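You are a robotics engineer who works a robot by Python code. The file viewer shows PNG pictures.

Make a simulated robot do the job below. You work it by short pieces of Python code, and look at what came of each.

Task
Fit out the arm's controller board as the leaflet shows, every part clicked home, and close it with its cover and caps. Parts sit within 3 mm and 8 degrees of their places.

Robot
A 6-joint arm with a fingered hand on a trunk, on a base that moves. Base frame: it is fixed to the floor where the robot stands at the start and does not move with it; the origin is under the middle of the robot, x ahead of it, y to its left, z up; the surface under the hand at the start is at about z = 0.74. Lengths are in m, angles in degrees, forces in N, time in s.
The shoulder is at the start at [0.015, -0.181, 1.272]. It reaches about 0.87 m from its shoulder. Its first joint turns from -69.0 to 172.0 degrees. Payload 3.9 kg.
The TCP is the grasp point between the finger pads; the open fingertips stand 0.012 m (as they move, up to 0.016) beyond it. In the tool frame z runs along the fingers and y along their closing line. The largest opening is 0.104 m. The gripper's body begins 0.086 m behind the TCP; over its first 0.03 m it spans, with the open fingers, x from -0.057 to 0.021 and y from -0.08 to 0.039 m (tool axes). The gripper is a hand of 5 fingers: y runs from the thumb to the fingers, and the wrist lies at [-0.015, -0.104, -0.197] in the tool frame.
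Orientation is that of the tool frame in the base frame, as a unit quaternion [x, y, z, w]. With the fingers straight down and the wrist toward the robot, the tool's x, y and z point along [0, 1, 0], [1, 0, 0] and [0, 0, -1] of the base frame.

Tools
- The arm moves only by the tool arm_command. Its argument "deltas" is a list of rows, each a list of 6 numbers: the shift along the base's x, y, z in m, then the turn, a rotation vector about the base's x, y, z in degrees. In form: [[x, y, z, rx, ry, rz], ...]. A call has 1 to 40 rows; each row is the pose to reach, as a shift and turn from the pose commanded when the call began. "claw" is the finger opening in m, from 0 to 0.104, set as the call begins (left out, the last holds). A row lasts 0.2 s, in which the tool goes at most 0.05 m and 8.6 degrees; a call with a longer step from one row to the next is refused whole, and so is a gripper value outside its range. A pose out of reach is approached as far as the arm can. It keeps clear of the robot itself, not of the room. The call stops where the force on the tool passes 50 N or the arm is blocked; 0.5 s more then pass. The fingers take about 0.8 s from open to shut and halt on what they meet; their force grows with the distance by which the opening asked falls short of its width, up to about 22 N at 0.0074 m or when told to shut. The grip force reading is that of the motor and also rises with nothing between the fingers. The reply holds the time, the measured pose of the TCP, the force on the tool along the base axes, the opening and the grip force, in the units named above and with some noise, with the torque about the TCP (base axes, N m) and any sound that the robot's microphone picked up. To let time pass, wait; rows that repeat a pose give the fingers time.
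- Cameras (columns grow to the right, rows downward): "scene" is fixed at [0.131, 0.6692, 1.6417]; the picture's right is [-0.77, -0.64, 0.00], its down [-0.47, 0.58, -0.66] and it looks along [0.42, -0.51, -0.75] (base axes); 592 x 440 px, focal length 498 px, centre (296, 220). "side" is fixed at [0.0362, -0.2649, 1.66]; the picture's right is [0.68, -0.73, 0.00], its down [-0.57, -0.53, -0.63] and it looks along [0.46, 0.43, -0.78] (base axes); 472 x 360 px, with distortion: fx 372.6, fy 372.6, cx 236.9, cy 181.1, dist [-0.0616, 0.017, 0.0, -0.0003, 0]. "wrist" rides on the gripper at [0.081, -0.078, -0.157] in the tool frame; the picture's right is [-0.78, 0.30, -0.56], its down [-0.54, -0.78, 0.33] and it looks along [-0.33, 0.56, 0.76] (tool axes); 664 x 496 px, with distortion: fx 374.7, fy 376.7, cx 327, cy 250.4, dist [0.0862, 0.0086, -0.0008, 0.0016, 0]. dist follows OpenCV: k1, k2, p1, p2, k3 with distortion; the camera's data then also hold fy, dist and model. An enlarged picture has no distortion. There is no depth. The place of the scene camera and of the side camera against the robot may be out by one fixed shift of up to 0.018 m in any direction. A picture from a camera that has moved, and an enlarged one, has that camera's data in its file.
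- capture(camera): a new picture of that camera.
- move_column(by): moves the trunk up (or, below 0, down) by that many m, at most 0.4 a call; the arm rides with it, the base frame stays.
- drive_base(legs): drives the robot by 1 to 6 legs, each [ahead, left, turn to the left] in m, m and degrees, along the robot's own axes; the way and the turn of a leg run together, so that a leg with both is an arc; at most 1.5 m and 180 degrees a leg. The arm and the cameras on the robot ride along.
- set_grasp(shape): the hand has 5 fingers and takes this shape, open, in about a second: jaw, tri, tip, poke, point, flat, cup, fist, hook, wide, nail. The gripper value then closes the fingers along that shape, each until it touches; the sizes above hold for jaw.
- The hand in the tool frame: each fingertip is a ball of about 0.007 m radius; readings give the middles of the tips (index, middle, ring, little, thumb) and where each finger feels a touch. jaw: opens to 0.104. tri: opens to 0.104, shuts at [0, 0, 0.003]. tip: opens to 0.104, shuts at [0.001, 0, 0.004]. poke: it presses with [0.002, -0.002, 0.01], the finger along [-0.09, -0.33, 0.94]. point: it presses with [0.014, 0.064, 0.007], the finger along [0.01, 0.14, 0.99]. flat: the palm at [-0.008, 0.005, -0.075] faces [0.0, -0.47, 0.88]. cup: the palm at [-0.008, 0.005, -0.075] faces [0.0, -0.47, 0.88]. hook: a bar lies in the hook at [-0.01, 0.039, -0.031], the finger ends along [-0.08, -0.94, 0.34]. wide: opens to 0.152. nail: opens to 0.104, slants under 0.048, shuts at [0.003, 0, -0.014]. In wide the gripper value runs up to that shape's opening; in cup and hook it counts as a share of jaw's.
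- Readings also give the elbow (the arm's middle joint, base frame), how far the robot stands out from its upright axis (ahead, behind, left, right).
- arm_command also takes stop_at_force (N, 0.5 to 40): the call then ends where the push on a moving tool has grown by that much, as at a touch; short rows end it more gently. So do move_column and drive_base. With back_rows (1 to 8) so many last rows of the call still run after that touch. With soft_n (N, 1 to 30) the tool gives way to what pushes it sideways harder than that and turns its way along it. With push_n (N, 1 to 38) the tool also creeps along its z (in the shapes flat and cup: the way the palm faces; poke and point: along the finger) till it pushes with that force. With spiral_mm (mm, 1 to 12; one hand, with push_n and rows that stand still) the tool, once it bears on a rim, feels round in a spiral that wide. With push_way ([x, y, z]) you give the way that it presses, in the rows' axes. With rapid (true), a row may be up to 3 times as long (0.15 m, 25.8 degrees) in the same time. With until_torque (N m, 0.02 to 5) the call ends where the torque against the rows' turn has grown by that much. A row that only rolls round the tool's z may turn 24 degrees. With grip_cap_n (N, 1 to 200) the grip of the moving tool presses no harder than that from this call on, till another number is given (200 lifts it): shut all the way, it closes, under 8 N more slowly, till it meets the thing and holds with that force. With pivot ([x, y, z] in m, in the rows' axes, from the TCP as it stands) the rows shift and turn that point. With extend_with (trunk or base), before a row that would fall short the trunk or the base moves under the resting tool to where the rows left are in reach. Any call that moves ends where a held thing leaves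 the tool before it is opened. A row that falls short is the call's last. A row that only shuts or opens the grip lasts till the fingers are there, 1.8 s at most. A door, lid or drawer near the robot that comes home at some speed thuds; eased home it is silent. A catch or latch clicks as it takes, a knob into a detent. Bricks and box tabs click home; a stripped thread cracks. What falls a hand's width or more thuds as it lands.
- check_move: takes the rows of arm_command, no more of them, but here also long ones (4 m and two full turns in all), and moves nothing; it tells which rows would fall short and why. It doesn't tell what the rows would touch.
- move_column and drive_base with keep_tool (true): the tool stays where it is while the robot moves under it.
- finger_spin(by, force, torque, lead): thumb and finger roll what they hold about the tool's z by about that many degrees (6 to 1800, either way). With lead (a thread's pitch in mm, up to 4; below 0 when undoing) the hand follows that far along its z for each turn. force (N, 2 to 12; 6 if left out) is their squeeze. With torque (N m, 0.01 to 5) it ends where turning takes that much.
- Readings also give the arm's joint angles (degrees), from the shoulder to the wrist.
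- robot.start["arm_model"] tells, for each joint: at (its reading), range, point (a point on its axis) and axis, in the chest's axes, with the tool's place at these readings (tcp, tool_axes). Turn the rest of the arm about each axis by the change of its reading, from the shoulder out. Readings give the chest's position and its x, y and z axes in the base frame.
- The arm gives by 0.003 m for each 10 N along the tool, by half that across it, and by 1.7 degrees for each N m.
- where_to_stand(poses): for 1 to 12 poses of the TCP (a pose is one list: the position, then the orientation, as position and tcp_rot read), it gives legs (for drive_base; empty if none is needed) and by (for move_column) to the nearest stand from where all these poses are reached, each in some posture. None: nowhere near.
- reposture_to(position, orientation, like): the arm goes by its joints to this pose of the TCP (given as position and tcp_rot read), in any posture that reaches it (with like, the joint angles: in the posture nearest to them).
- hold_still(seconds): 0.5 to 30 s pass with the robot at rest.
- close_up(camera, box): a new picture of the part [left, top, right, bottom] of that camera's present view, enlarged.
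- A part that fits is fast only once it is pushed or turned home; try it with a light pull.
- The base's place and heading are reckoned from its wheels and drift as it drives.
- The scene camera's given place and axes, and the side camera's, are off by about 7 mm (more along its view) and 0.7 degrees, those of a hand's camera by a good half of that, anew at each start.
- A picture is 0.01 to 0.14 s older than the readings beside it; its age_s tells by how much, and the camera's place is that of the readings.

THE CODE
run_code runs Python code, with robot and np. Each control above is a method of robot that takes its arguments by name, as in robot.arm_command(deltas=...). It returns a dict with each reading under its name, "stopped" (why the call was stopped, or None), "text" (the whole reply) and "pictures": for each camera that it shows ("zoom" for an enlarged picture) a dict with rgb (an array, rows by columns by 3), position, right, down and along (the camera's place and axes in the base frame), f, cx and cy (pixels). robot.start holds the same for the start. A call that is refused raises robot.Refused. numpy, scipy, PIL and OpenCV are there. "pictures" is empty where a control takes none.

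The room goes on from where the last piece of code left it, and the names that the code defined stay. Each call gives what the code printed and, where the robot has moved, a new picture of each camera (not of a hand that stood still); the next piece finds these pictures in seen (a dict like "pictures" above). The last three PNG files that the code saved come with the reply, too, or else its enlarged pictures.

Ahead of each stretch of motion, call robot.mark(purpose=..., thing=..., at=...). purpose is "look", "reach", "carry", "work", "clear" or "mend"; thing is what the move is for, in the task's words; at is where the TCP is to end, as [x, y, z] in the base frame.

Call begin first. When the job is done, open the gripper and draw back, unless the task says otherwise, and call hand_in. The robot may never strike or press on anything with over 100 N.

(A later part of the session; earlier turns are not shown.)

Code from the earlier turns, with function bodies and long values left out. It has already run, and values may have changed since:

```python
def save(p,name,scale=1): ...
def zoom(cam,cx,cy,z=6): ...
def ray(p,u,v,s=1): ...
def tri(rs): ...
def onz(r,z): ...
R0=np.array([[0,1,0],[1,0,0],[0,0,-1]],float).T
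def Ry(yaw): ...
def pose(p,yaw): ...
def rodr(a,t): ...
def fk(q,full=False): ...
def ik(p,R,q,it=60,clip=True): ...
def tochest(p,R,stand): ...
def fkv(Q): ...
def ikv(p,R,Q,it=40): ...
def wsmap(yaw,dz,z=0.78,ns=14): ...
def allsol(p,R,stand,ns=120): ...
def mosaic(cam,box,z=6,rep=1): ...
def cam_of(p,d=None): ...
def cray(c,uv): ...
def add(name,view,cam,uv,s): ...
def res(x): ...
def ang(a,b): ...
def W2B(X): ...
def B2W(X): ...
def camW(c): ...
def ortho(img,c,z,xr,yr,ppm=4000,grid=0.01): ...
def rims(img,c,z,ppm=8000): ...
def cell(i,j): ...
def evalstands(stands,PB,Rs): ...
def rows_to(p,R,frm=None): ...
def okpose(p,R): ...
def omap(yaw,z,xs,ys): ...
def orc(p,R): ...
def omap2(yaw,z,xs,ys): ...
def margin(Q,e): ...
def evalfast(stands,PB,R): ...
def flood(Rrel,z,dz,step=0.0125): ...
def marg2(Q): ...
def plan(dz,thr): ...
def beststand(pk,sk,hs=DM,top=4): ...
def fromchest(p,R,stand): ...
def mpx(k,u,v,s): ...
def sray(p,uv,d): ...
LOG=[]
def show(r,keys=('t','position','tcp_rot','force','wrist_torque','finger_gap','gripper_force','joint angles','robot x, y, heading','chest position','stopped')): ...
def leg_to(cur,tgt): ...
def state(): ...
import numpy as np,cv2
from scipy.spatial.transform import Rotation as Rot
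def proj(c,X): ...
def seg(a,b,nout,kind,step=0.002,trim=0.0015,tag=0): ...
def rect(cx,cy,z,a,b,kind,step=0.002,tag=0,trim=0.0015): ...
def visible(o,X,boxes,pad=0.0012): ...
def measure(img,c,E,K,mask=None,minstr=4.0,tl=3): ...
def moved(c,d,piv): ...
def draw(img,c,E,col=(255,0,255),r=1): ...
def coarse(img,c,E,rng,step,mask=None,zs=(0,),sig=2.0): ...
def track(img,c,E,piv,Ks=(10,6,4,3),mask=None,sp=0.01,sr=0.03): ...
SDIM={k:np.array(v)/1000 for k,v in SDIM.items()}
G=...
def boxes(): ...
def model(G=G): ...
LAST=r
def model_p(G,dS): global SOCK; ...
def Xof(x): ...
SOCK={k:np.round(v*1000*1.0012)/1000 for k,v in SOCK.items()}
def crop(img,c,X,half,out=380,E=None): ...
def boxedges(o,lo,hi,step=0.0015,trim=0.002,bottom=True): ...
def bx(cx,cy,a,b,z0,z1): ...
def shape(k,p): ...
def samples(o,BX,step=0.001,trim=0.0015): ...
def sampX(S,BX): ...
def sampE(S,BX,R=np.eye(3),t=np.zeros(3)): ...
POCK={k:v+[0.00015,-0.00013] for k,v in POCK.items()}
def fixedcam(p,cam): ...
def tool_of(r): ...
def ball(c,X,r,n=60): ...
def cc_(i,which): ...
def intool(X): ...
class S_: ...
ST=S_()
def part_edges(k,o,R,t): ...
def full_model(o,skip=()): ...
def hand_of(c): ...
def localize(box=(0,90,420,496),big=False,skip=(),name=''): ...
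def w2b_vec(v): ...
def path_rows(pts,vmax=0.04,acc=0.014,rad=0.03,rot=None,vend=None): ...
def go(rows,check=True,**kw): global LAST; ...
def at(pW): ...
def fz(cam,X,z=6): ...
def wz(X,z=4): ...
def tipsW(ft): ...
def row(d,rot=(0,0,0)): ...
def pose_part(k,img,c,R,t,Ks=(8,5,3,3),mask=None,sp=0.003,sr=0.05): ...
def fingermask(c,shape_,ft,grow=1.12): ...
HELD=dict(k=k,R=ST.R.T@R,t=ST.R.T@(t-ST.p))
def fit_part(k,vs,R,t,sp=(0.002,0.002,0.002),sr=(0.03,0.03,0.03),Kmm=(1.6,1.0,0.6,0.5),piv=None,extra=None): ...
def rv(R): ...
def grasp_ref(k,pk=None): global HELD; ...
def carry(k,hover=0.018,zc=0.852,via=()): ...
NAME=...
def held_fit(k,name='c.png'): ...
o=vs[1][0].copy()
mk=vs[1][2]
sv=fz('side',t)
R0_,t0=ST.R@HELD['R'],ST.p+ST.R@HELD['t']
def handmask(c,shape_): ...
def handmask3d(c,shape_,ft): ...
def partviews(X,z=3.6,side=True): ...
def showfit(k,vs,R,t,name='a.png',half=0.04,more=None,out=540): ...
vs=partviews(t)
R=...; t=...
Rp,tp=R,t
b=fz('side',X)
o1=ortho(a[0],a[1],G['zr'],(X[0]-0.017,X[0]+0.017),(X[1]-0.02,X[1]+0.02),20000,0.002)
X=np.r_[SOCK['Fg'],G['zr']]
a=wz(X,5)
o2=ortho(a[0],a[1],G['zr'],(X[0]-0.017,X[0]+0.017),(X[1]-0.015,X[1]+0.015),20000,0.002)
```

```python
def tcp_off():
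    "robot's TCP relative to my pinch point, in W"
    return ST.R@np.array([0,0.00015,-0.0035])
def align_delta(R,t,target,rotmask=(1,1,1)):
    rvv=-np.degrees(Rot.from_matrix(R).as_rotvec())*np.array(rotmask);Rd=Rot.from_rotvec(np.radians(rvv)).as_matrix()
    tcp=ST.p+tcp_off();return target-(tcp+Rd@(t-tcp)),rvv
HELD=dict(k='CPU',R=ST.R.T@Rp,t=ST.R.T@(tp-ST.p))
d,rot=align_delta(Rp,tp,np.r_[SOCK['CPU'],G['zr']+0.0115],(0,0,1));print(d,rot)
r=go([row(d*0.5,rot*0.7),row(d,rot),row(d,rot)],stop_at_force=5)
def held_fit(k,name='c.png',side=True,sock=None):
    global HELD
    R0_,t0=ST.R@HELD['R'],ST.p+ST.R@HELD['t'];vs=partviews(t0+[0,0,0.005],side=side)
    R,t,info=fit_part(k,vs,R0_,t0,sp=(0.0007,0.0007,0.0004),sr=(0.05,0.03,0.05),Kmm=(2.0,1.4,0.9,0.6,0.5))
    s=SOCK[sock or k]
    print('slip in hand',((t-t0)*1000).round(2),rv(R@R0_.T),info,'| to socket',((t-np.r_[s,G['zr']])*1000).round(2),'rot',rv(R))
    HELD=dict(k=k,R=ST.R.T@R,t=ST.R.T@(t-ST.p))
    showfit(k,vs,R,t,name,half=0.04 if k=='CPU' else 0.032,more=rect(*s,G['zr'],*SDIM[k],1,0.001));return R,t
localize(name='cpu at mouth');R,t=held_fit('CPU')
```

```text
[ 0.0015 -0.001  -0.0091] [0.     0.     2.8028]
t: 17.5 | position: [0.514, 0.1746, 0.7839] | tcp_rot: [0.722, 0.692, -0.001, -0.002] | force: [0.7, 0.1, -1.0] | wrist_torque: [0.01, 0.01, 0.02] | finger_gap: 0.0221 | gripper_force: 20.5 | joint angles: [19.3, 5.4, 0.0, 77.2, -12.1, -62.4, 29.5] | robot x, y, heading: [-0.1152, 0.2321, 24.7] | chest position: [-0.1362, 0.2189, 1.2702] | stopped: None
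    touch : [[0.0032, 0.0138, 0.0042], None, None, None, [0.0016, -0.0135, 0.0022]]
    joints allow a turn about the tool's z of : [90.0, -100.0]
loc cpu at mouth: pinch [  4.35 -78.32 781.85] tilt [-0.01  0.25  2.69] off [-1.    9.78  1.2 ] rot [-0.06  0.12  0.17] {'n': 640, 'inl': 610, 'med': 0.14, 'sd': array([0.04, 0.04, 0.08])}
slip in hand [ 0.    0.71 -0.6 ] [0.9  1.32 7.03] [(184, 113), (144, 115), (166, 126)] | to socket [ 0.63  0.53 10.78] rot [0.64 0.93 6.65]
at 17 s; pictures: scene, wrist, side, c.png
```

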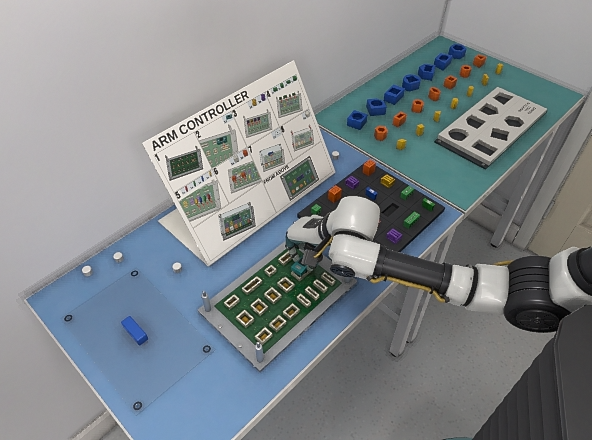

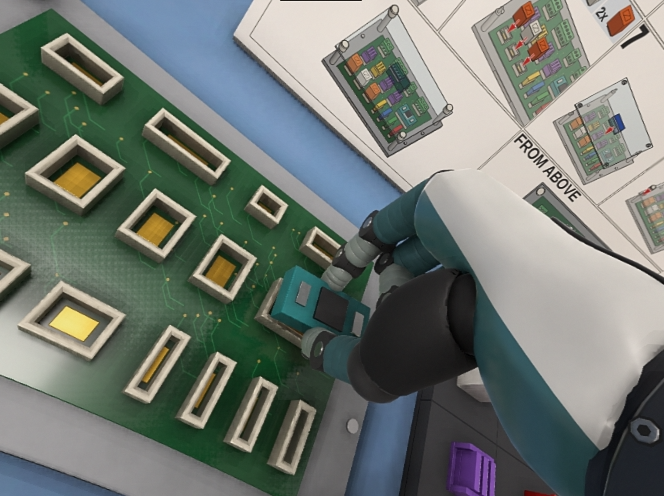

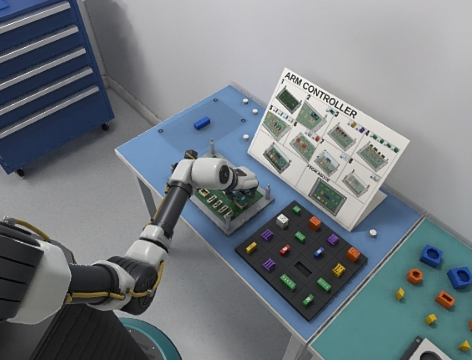

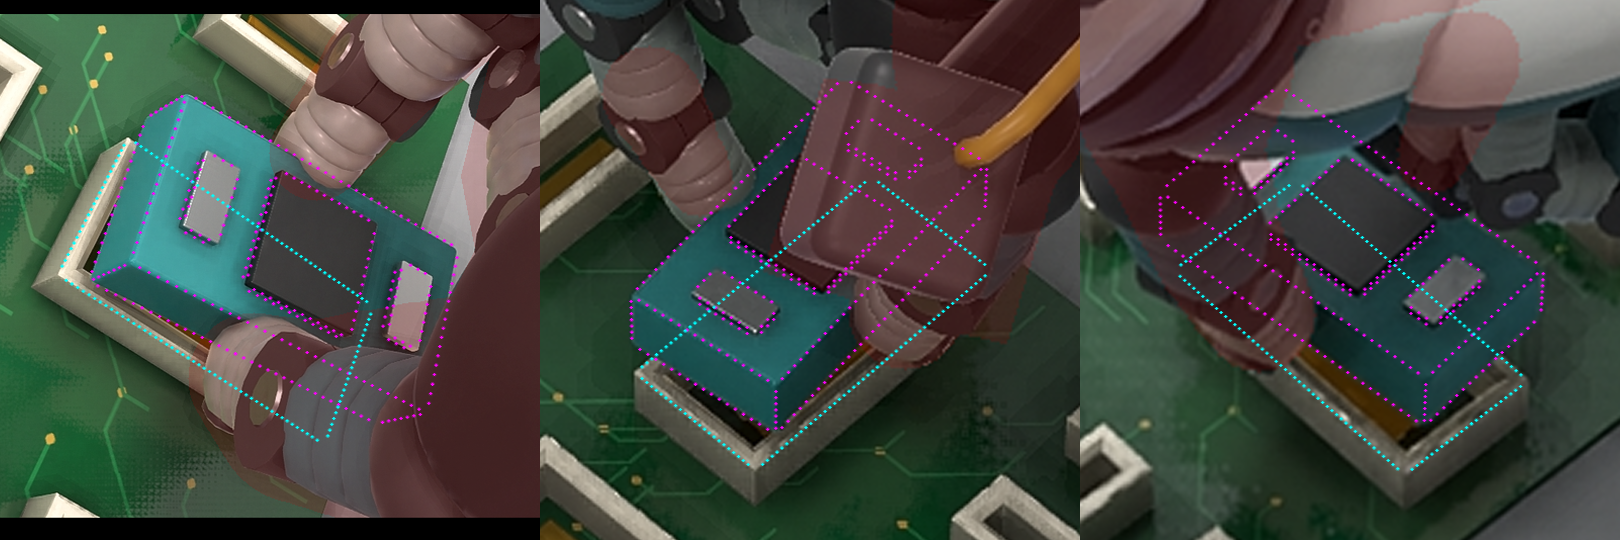

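```python
for r_ in LOG[-3:]: print(r_['t'],r_['fingertips'][0],r_['fingertips'][4],r_.get('touch'),r_['finger_gap'],r_['gripper_force'])
r=robot.hold_still(seconds=0.5);LAST=r;LOG.append(r);print(r['text'])
localize(name='cpu at mouth 2');R,t=held_fit('CPU')
```

```text
12.7 [0.0009, 0.0185, 0.0034] [0.0002, -0.0179, 0.0038] [[0.0007, 0.0141, 0.005], None, None, None, [0.0006, -0.0134, 0.003]] 0.0215 19.2
16.6 [0.0005, 0.0181, 0.0037] [0.0009, -0.0187, 0.003] [[0.0006, 0.014, 0.0046], None, None, None, [0.0013, -0.0135, 0.0036]] 0.021 19.7
17.5 [0.0031, 0.0178, 0.0036] [0.001, -0.0185, 0.0031] [[0.0032, 0.0138, 0.0042], None, None, None, [0.0016, -0.0135, 0.0022]] 0.0221 20.5
t: 18.0
position: [0.5139, 0.1746, 0.7842]
tcp_rot: [0.722, 0.692, 0.0, -0.001]
force: [0.4, -0.1, 0.1]
mean force: [0.0, 0.04, -0.4]
wrist_torque: [0.02, -0.01, -0.01]
finger_gap: 0.022
gripper_force: 20.7
shape: tip
fingertips: [[0.0031, 0.0178, 0.0036], [-0.0086, -0.0014, -0.0589], [-0.0253, -0.0038, -0.0662], [-0.0367, -0.005, -0.0711], [0.0025, -0.0176, 0.0011]]
touch: [[0.0025, 0.0149, 0.0046], -, -, -, [0.0015, -0.0129, 0.0022]]
joint angles: [19.2, 5.4, 0.0, 77.2, -12.2, -62.4, 29.5]
elbow: [0.1051, 0.1004, 0.9639]
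trunk travel left (down, up): [-0.375, 0.082]
robot x, y, heading: [-0.1152, 0.2321, 24.7]
stands out: [0.593, 0.314, 0.29, 0.383]
chest position: [-0.1363, 0.219, 1.2702]
chest axes: [[0.9076, 0.4193, -0.0204], [-0.4193, 0.9078, 0.0024], [0.0195, 0.0064, 0.9998]]
loc cpu at mouth 2: pinch [  4.33 -78.24 782.15] tilt [-0.    0.22  2.67] off [-1.05  9.78  1.27] rot [-0.05  0.11  0.17] {'n': 639, 'inl': 611, 'med': 0.14, 'sd': array([0.04, 0.04, 0.08])}
slip in hand [0.14 0.55 0.04] [ 0.23  0.16 -1.06] [(169, 102), (146, 124), (160, 124)] | to socket [ 0.75  1.17 11.12] rot [0.9  1.04 5.56]
at 18 s; pictures: scene, wrist, side, c.png
```

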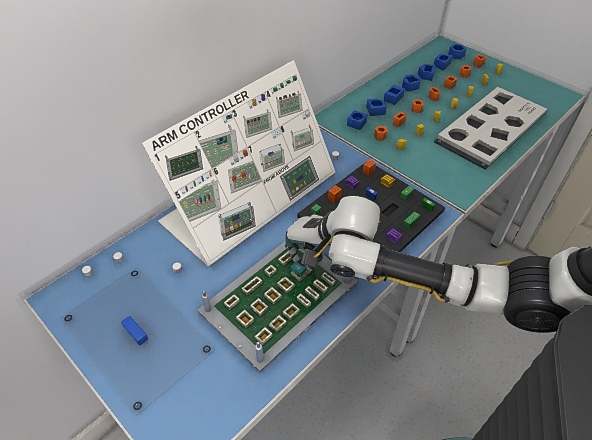

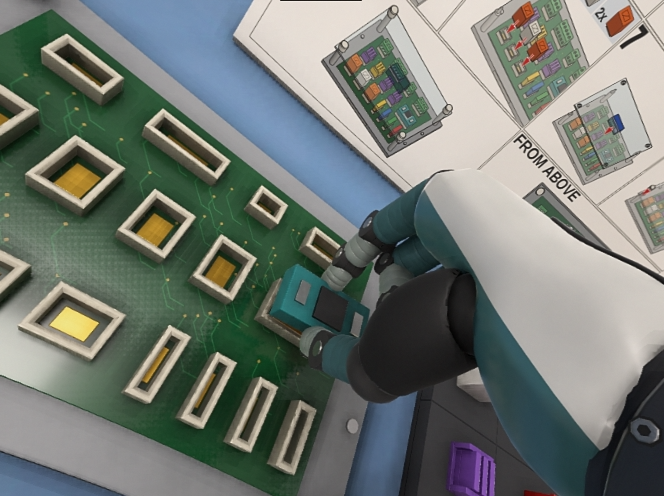

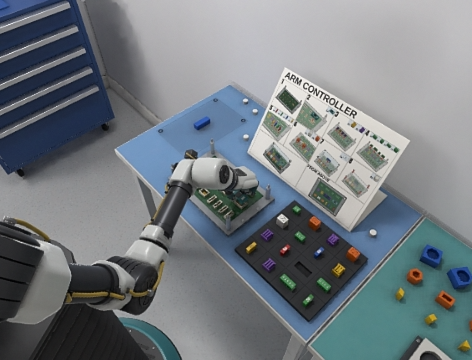

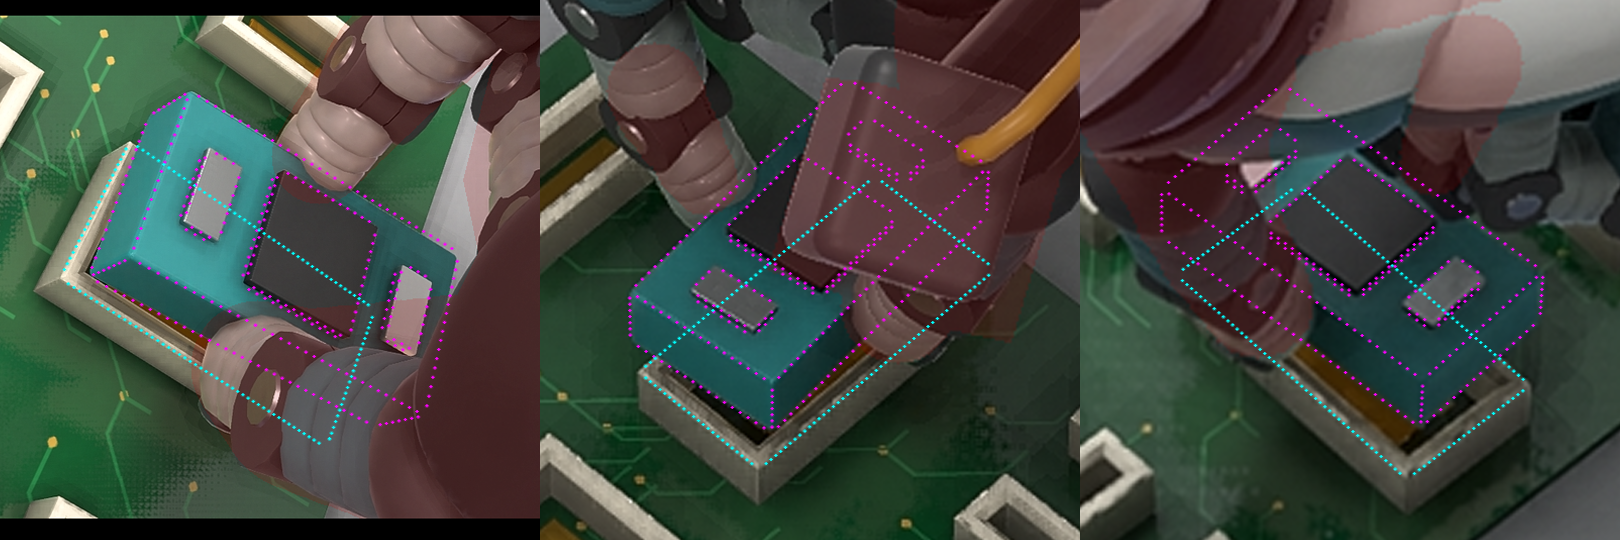

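```python
r=go([row([0,0,0])]*3,grip_cap_n=9);print(r['fingertips'])
localize(name='cpu at mouth 3');R,t=held_fit('CPU')
```

```text
t: 19.0 | position: [0.5135, 0.1747, 0.7841] | tcp_rot: [0.722, 0.692, -0.001, -0.002] | force: [-0.1, 0.2, -1.4] | wrist_torque: [0.01, -0.03, -0.03] | finger_gap: 0.022 | gripper_force: 9.6 | joint angles: [19.2, 5.4, 0.0, 77.3, -12.1, -62.5, 29.5] | robot x, y, heading: [-0.1152, 0.2321, 24.7] | chest position: [-0.1362, 0.219, 1.2702] | stopped: None
    mean force : [0.24, -0.12, -0.38]
    touch : [[-0.0002, 0.0141, 0.0047], None, None, None, [0.0027, -0.0134, 0.0028]]
    joints allow a turn about the tool's z of : [90.0, -100.0]
[[-0.0003, 0.0184, 0.0043], [-0.0086, -0.0014, -0.0589], [-0.0253, -0.0038, -0.0662], [-0.0367, -0.005, -0.0711], [0.0045, -0.0182, 0.0028]]
loc cpu at mouth 3: pinch [  3.95 -78.2  782.07] tilt [0.01 0.23 2.67] off [-1.01  9.81  1.22] rot [-0.05  0.1   0.17] {'n': 641, 'inl': 613, 'med': 0.14, 'sd': array([0.04, 0.03, 0.08])}
slip in hand [-2.06 -0.98  0.23] [-2.86  2.35 -7.07] [(91, 45), (75, 40), (158, 104)] | to socket [-1.68  0.22 11.27] rot [-1.77  3.47 -1.55]
at 19 s; pictures: scene, wrist, side, c.png
```

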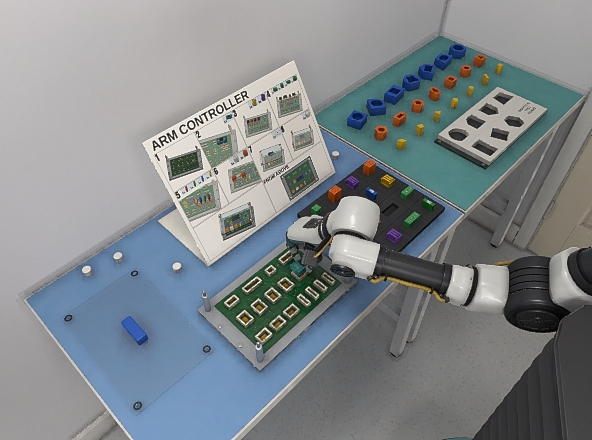

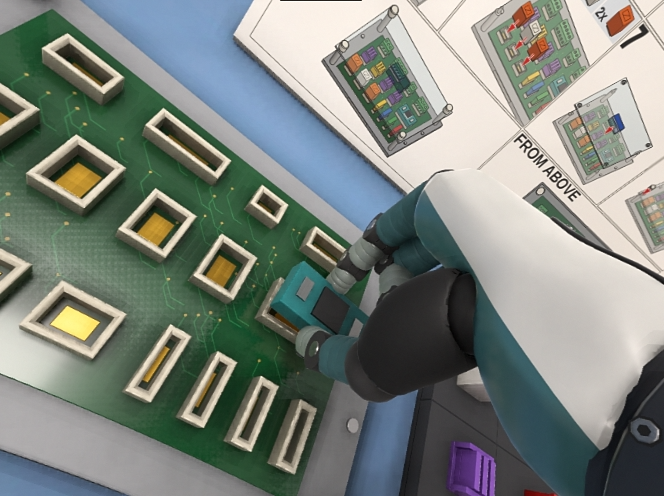

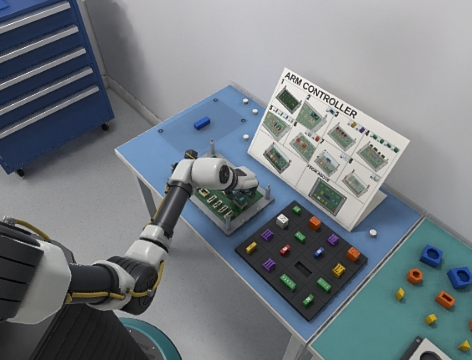

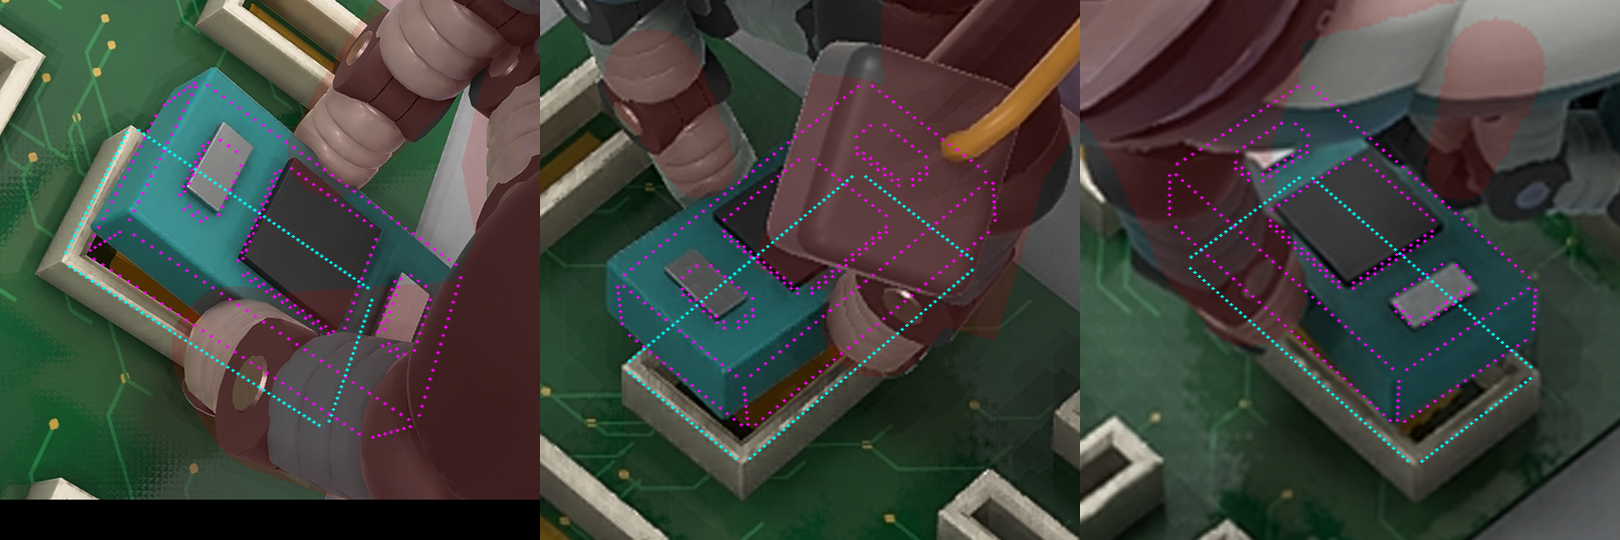

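```python
def fr(r):
    tc=r.get('touch');ft=r['fingertips']
    print(r['t'],'I',ft[0],'T',ft[4],'touch',tc[0] if tc else None,tc[4] if tc else None,r['finger_gap'],r['gripper_force'])
for i in range(4):
    r=robot.hold_still(seconds=0.5);LAST=r;LOG.append(r);fr(r)
def held_fit(k,name='c.png',side=True,sock=None,yaws=(-8,-4,0,4,8)):
    global HELD
    R0_,t0=ST.R@HELD['R'],ST.p+ST.R@HELD['t'];vs=partviews(t0+[0,0,0.005],side=side);best=None
    for y in yaws:
        Rr=Rot.from_euler('z',y,degrees=True).as_matrix()
        R,t,info=fit_part(k,vs,Rr@R0_,t0,sp=(0.001,0.001,0.0006),sr=(0.05,0.04,0.08),Kmm=(2.2,1.4,0.9,0.6,0.5))
        sc=sum(b for a,b in info)
        if best is None or sc>best[0]:best=(sc,R,t,info)
    _,R,t,info=best;s=SOCK[sock or k]
    print('slip in hand',((t-t0)*1000).round(2),rv(R@R0_.T),info,'| to socket',((t-np.r_[s,G['zr']])*1000).round(2),'rot',rv(R))
    showfit(k,vs,R,t,name,half=0.04 if k=='CPU' else 0.032,more=rect(*s,G['zr'],*SDIM[k],1,0.001));return R,t
HELD=dict(k='CPU',R=R0.T@np.eye(3),t=np.array([0.0005,0.0003,0.008]))
localize(name='cpu at mouth 4');R,t=held_fit('CPU')
```

```text
19.5 I [-0.0003, 0.0184, 0.0043] T [0.0024, -0.0192, 0.0026] touch [0.0001, 0.0145, 0.004] [0.0022, -0.0127, 0.0025] 0.0228 9.4
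20.0 I [-0.0003, 0.0184, 0.0043] T [0.0024, -0.0192, 0.0026] touch [0.0001, 0.0139, 0.0048] [0.0018, -0.013, 0.0023] 0.0223 9.2
20.5 I [-0.0003, 0.0184, 0.0043] T [0.0013, -0.0199, 0.003] touch [-0.0004, 0.0144, 0.0044] [0.0, -0.0128, 0.0029] 0.0223 9.4
21.1 I [-0.0003, 0.0184, 0.0043] T [0.0, -0.0194, 0.0027] touch [0.0005, 0.0138, 0.0041] [0.0005, -0.0131, 0.0035] 0.0222 8.9
loc cpu at mouth 4: pinch [  3.96 -78.46 782.08] tilt [-0.01  0.23  2.67] off [-1.01  9.8   1.22] rot [-0.06  0.11  0.17] {'n': 642, 'inl': 612, 'med': 0.14, 'sd': array([0.04, 0.04, 0.08])}
slip in hand [-0.13 -1.22 -0.38] [-0.51  0.46 -0.21] [(183, 119), (142, 114), (174, 139)] | to socket [ 0.07 -1.17 11.  ] rot [-0.51  0.7   2.46]
at 21 s; pictures: scene, wrist, side, c.png
```

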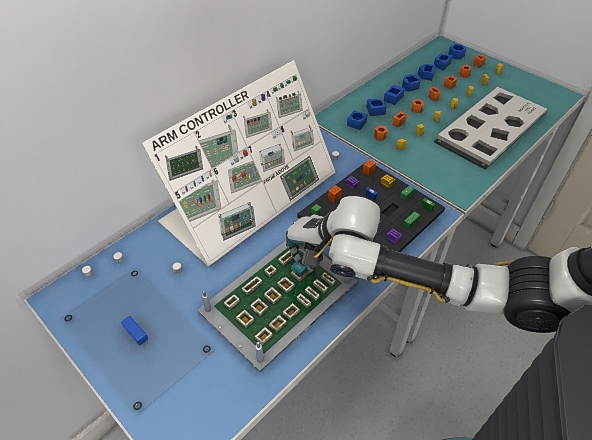

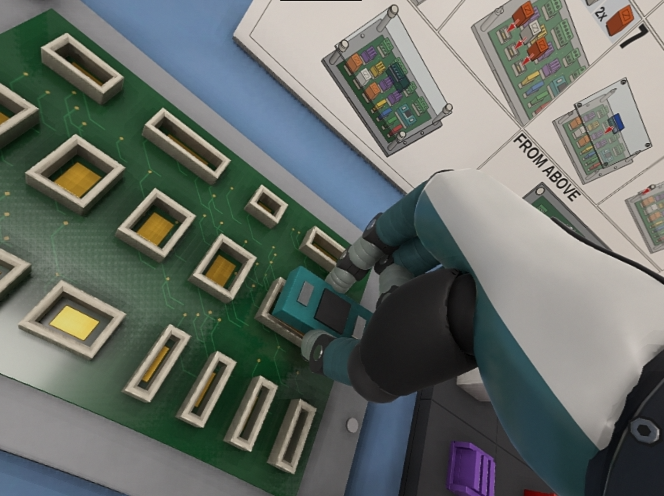

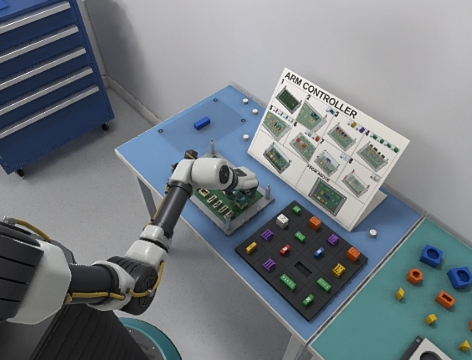

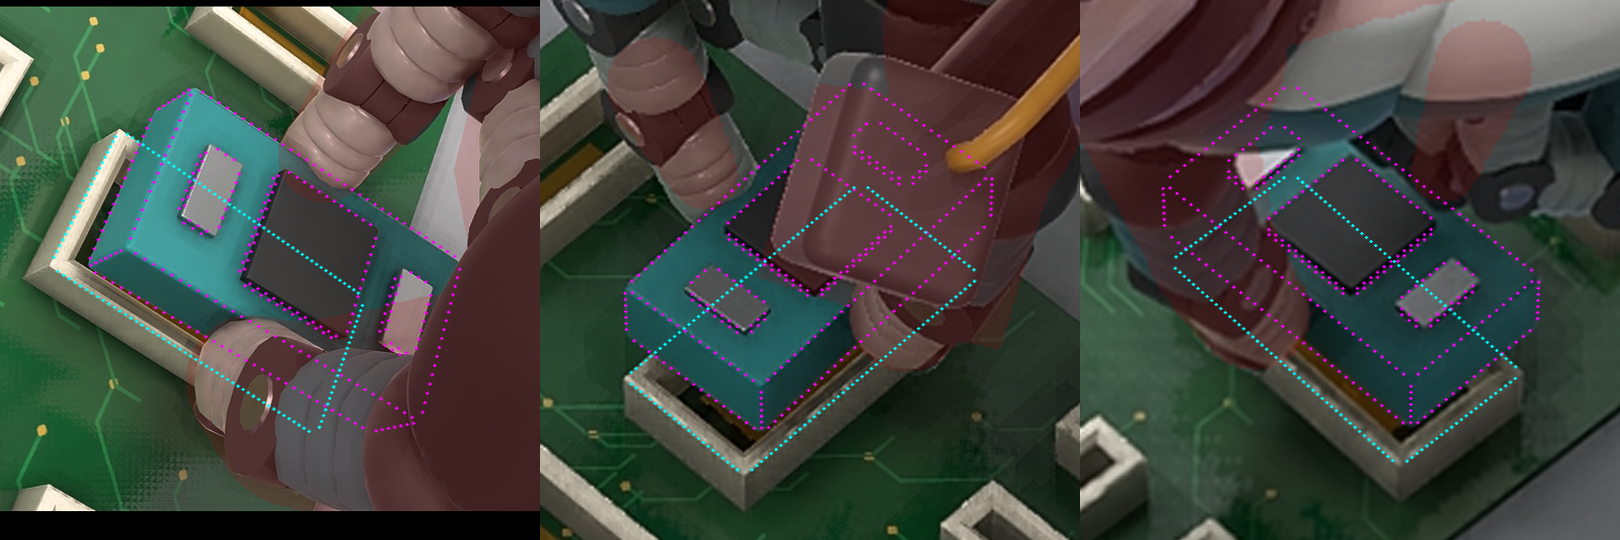

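```python
HELD=dict(k='CPU',R=ST.R.T@R,t=ST.R.T@(t-ST.p))
d,rot=align_delta(R,t,np.r_[SOCK['CPU'],G['zr']],(0,0,1));print(d,rot)
h=-d[2]
rows=[row([d[0],d[1],-0.0005],rot),row([d[0],d[1],-0.001],rot)]+[row([d[0],d[1],-z],rot) for z in np.arange(0.002,h+0.0011,0.001)]
r=go(rows,stop_at_force=5);fr(r)
localize(name='cpu in');R,t=held_fit('CPU',yaws=(0,))
```

```text
[-0.      0.0012 -0.011 ] [ 0.     -0.     -2.4602]
t: 23.8 | position: [0.5132, 0.1763, 0.7793] | tcp_rot: [0.734, 0.68, -0.001, -0.002] | force: [0.7, 0.0, 1.5] | wrist_torque: [0.01, -0.01, 0.02] | finger_gap: 0.022 | gripper_force: 8.5 | joint angles: [19.4, 4.9, 0.0, 75.8, -14.0, -61.9, 32.1] | robot x, y, heading: [-0.1152, 0.2321, 24.7] | chest position: [-0.1363, 0.2191, 1.2701] | stopped: stopped in row 11: the force on the tool changed by as much as was asked; the commanded pose now lies on the row's line, as far along as the tool got
    touch : [[-0.0006, 0.0137, 0.0045], None, None, None, [-0.0003, -0.0126, 0.0026]]
    joints allow a turn about the tool's z of : [80.0, -100.0]
    stopped in row 11 : the force on the tool changed by as much as was asked; the commanded pose now lies on the row's line, as far along as the tool got
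23.8 I [-0.0003, 0.0184, 0.0043] T [-0.0005, -0.0185, 0.0022] touch [-0.0006, 0.0137, 0.0045] [-0.0003, -0.0126, 0.0026] 0.022 8.5
loc cpu in: pinch [  3.88 -77.72 777.07] tilt [0.04 0.3  0.67] off [-0.58 10.32  2.07] rot [-0.08  0.19  0.04] {'n': 627, 'inl': 589, 'med': 0.13, 'sd': array([0.04, 0.03, 0.07])}
slip in hand [ 0.21 -0.12  0.34] [-0.8  -0.22  0.16] [(182, 124), (111, 87), (170, 124)] | to socket [ 0.17 -0.54  6.33] rot [-1.26  0.56  0.61]
at 24 s; pictures: scene, wrist, side, c.png
```

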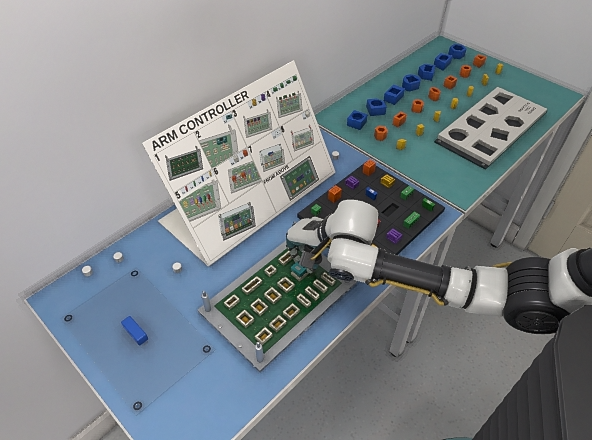

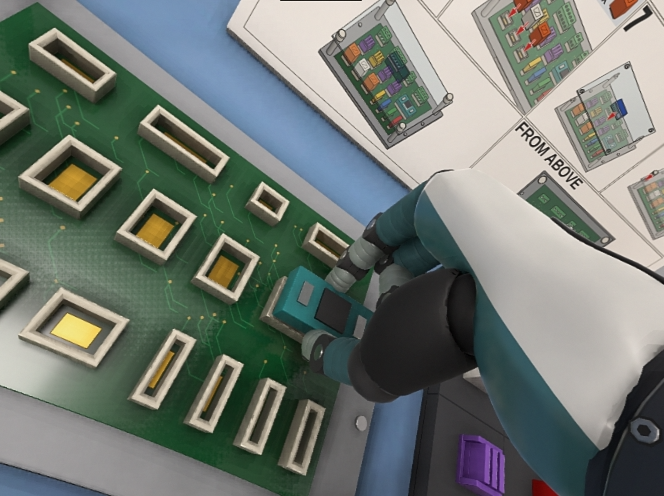

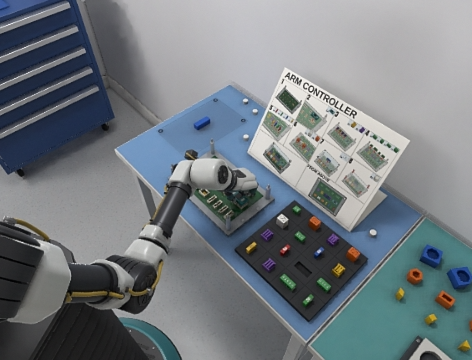

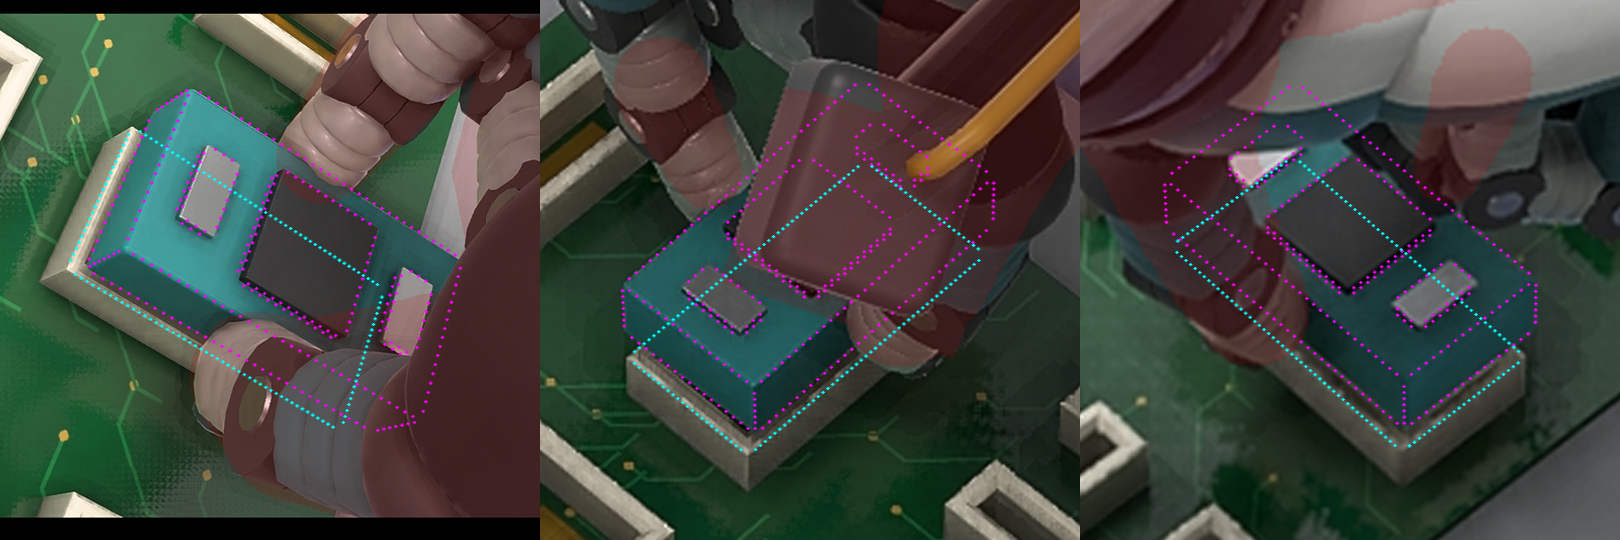

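```python
robot.mark(purpose='work',thing=NAME['CPU'],at=at(ST.p-[0,0,0.0063]))
rows=[row([-0.0001,0.0007,0],[0,0,-0.4])]+[row([-0.0001,0.0007,-z],[0,0,-0.4]) for z in np.arange(0.001,0.0111,0.001)]
r=go(rows,stop_at_force=12);fr(r)
localize(name='cpu in 2');R,t=held_fit('CPU',yaws=(0,))
```

```text
t: 26.5 | position: [0.5135, 0.1765, 0.7761] | tcp_rot: [0.737, 0.676, 0.003, -0.001] | force: [-0.3, 0.3, 11.0] | wrist_torque: [-0.02, -0.01, 0.02] | finger_gap: 0.0224 | gripper_force: 8.9 | joint angles: [19.7, 4.6, 0.0, 74.2, -14.8, -60.4, 33.1] | robot x, y, heading: [-0.1152, 0.2321, 24.7] | chest position: [-0.1379, 0.221, 1.2712] | stopped: None
    touch : [[0.0004, 0.0143, 0.0038], None, None, None, [-0.0004, -0.0127, 0.0031]]
    joints allow a turn about the tool's z of : [80.0, -100.0]
26.5 I [-0.0003, 0.0184, 0.0043] T [0.0, -0.0189, 0.0037] touch [0.0004, 0.0143, 0.0038] [-0.0004, -0.0127, 0.0031] 0.0224 8.9
loc cpu in 2: pinch [  4.12 -75.97 772.41] tilt [ 0.19 -0.09  0.21] off [-0.52 10.21  1.75] rot [-0.13  0.15  0.15] {'n': 597, 'inl': 559, 'med': 0.13, 'sd': array([0.04, 0.03, 0.08])}
slip in hand [-0.15 -0.94  2.73] [-7.76 -0.13  0.65] [(180, 122), (116, 100), (166, 112)] | to socket [0.11 0.4  4.06] rot [-8.06  0.26  0.63]
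at 27 s; pictures: scene, wrist, side, c.png
```

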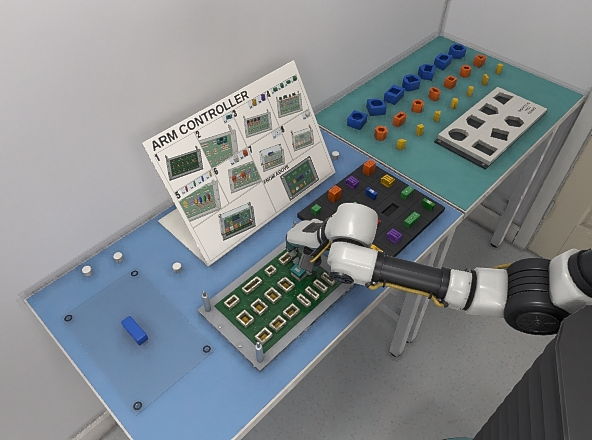

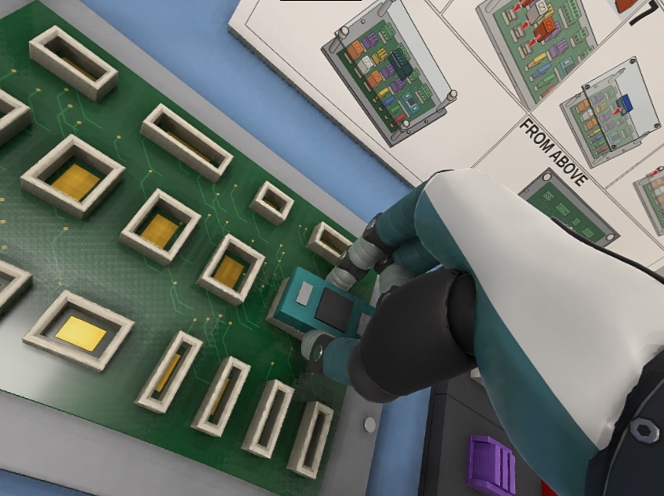

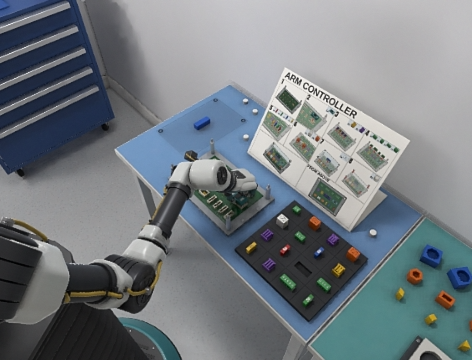

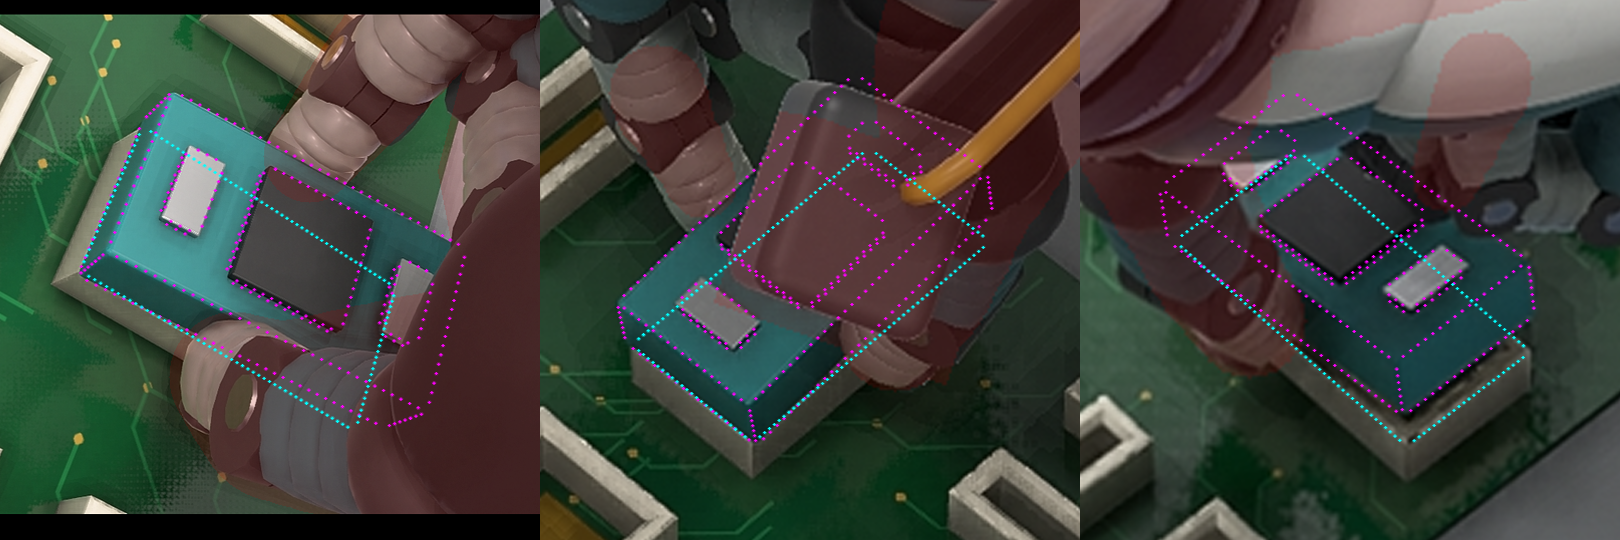

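```python
robot.mark(purpose='mend',thing=NAME['CPU'],at=at(ST.p-[0,0,0.002]))
rows=[row([0,0.0005,0.003]),row([0,0.0015,0.0055]),row([0,0.0022,0.0055]),row([0,0.0022,0.0045]),row([0,0.0018,0.003]),row([0,0.0012,0.0015]),row([0,0.0008,0.0005]),row([0,0.0008,0.0005])]
r=go(rows,stop_at_force=12);fr(r)
HELD=dict(k='CPU',R=ST.R.T@Rot.from_euler('x',-4,degrees=True).as_matrix(),t=ST.R.T@(t-ST.p))
localize(name='cpu in 3');R,t=held_fit('CPU',yaws=(0,))
```

```text
t: 28.3 | position: [0.5135, 0.1769, 0.7757] | tcp_rot: [0.737, 0.676, 0.002, -0.001] | force: [-0.4, -1.8, 9.2] | wrist_torque: [-0.01, -0.02, -0.03] | finger_gap: 0.0223 | gripper_force: 9.1 | joint angles: [19.7, 4.5, 0.0, 74.1, -14.9, -60.5, 33.2] | robot x, y, heading: [-0.1152, 0.2321, 24.7] | chest position: [-0.1376, 0.2208, 1.2712] | stopped: None
    touch : [[0.0008, 0.0134, 0.0044], None, None, None, [0.0004, -0.0132, 0.0024]]
    joints allow a turn about the tool's z of : [80.0, -100.0]
28.3 I [-0.0003, 0.0184, 0.0043] T [0.0, -0.0189, 0.0037] touch [0.0008, 0.0134, 0.0044] [0.0004, -0.0132, 0.0024] 0.0223 9.1
loc cpu in 3: pinch [  4.08 -75.59 772.04] tilt [ 0.11 -0.01  0.19] off [-0.93 10.3   1.19] rot [-0.13  0.08  0.12] {'n': 595, 'inl': 561, 'med': 0.13, 'sd': array([0.04, 0.03, 0.08])}
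slip in hand [-0.07 -0.35  0.28] [-3.61  0.34  0.62] [(175, 120), (116, 95), (166, 115)] | to socket [-0.01  0.43  3.97] rot [-7.7   0.41  0.6 ]
at 28 s; pictures: scene, wrist, side, c.png
```

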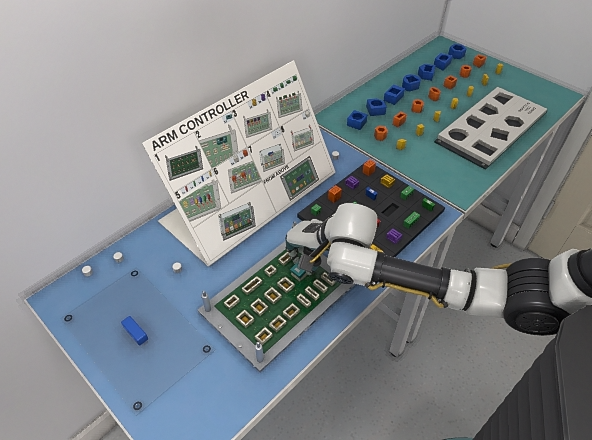

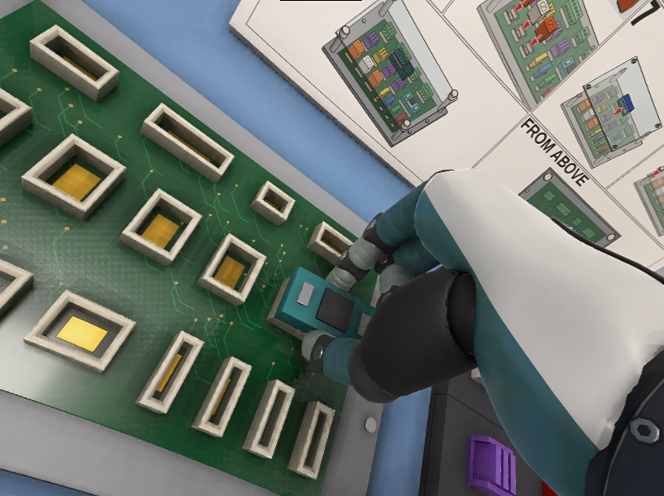

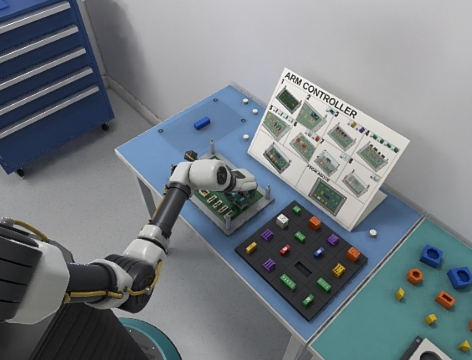

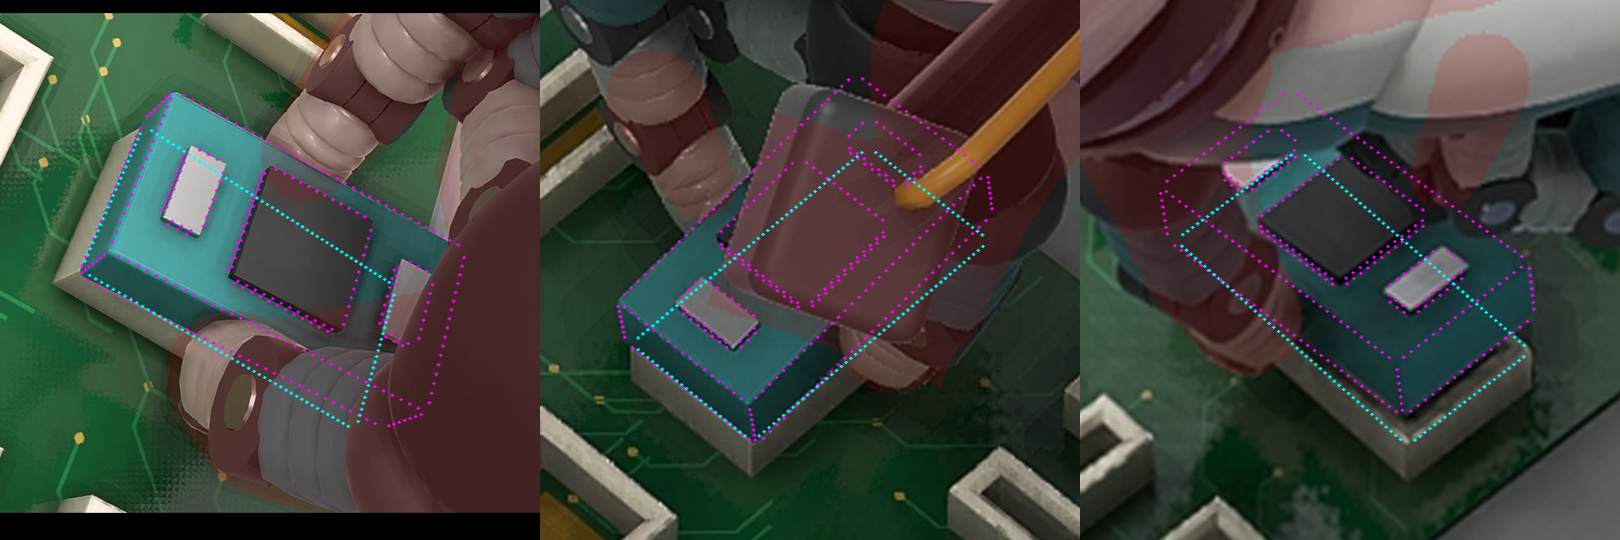

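```python
X=np.r_[SOCK['CPU']+[0,-0.02],G['zr']+0.003]
a=[fz('side',X) for _ in range(5)];i=np.mean([q[0] for q in a],0);c=a[0][1]
i=(np.clip(i/200,0,1)**0.55*255).astype(np.uint8)
o,c2=crop(i,c,X,0.022,700)
plug=bx(0,0,18,44,-8,0);S=samples(R.T@(c[0]-t),[plug]);Ep=sampE(S,[plug],R,t)
o2=draw(draw(o,c2,Ep,(255,255,0)),c2,rect(*SOCK['CPU'],G['zr']-0.0013,0.0186,0.0446,1,0.001),(0,255,255))
save(np.hstack([o,o2]),'a.png')
```

```text
at 28 s; pictures: a.png
```

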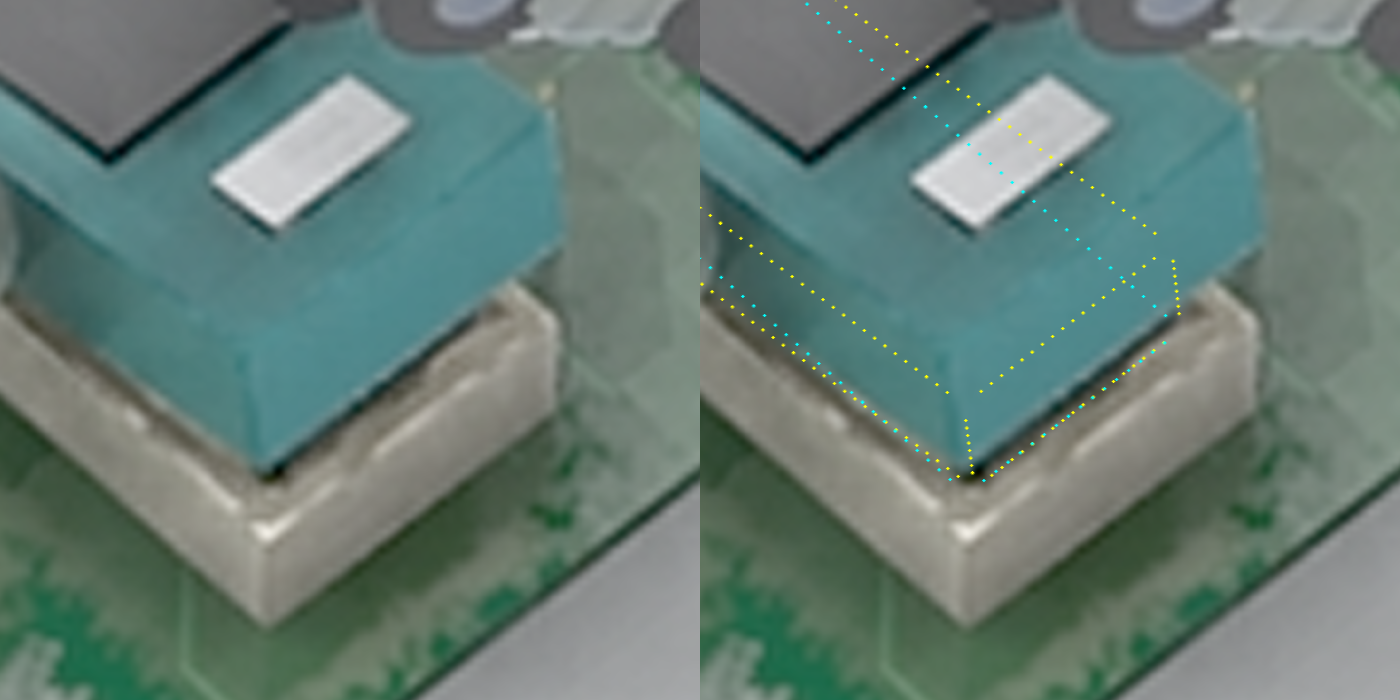

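```python
rows=[row([0,0,-z],[min(4,z*700),0,0]) for z in np.arange(0.001,0.0061,0.001)]
r=go(rows,stop_at_force=10,grip_cap_n=13);fr(r)
HELD=dict(k='CPU',R=ST.R.T@Rot.from_euler('x',-8,degrees=True).as_matrix(),t=ST.R.T@(t-ST.p))
localize(name='cpu in 4');R,t=held_fit('CPU',yaws=(0,))
```

```text
t: 29.9 | position: [0.514, 0.1768, 0.771] | tcp_rot: [0.736, 0.676, 0.028, -0.023] | force: [-4.0, -3.8, 13.2] | wrist_torque: [-0.03, 0.02, 0.0] | finger_gap: 0.0227 | gripper_force: 13.0 | joint angles: [18.6, 6.1, 0.0, 74.9, -10.2, -58.3, 33.7] | robot x, y, heading: [-0.1152, 0.2321, 24.7] | chest position: [-0.1387, 0.2192, 1.2708] | stopped: None
    touch : [[0.0009, 0.0135, 0.0042], None, None, None, [-0.0004, -0.0144, 0.0042]]
    joints allow a turn about the tool's z of : [80.0, -100.0]
    heard : snap
29.9 I [0.0007, 0.017, 0.0038] T [0.0, -0.0189, 0.0037] touch [0.0009, 0.0135, 0.0042] [-0.0004, -0.0144, 0.0042] 0.0227 13.0
loc cpu in 4: pinch [  4.7  -76.41 767.8 ] tilt [ 4.09 -0.16  0.22] off [-1.03 10.21  1.82] rot [-0.06 -0.05  0.12] {'n': 590, 'inl': 561, 'med': 0.14, 'sd': array([0.04, 0.03, 0.08])}
slip in hand [-0.3   0.23  0.68] [ 3.5  -0.35  0.32] [(173, 119), (165, 139), (143, 120)] | to socket [0.32 0.22 0.28] rot [-0.52 -0.5   0.33]
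at 30 s; pictures: scene, wrist, side, c.png
```

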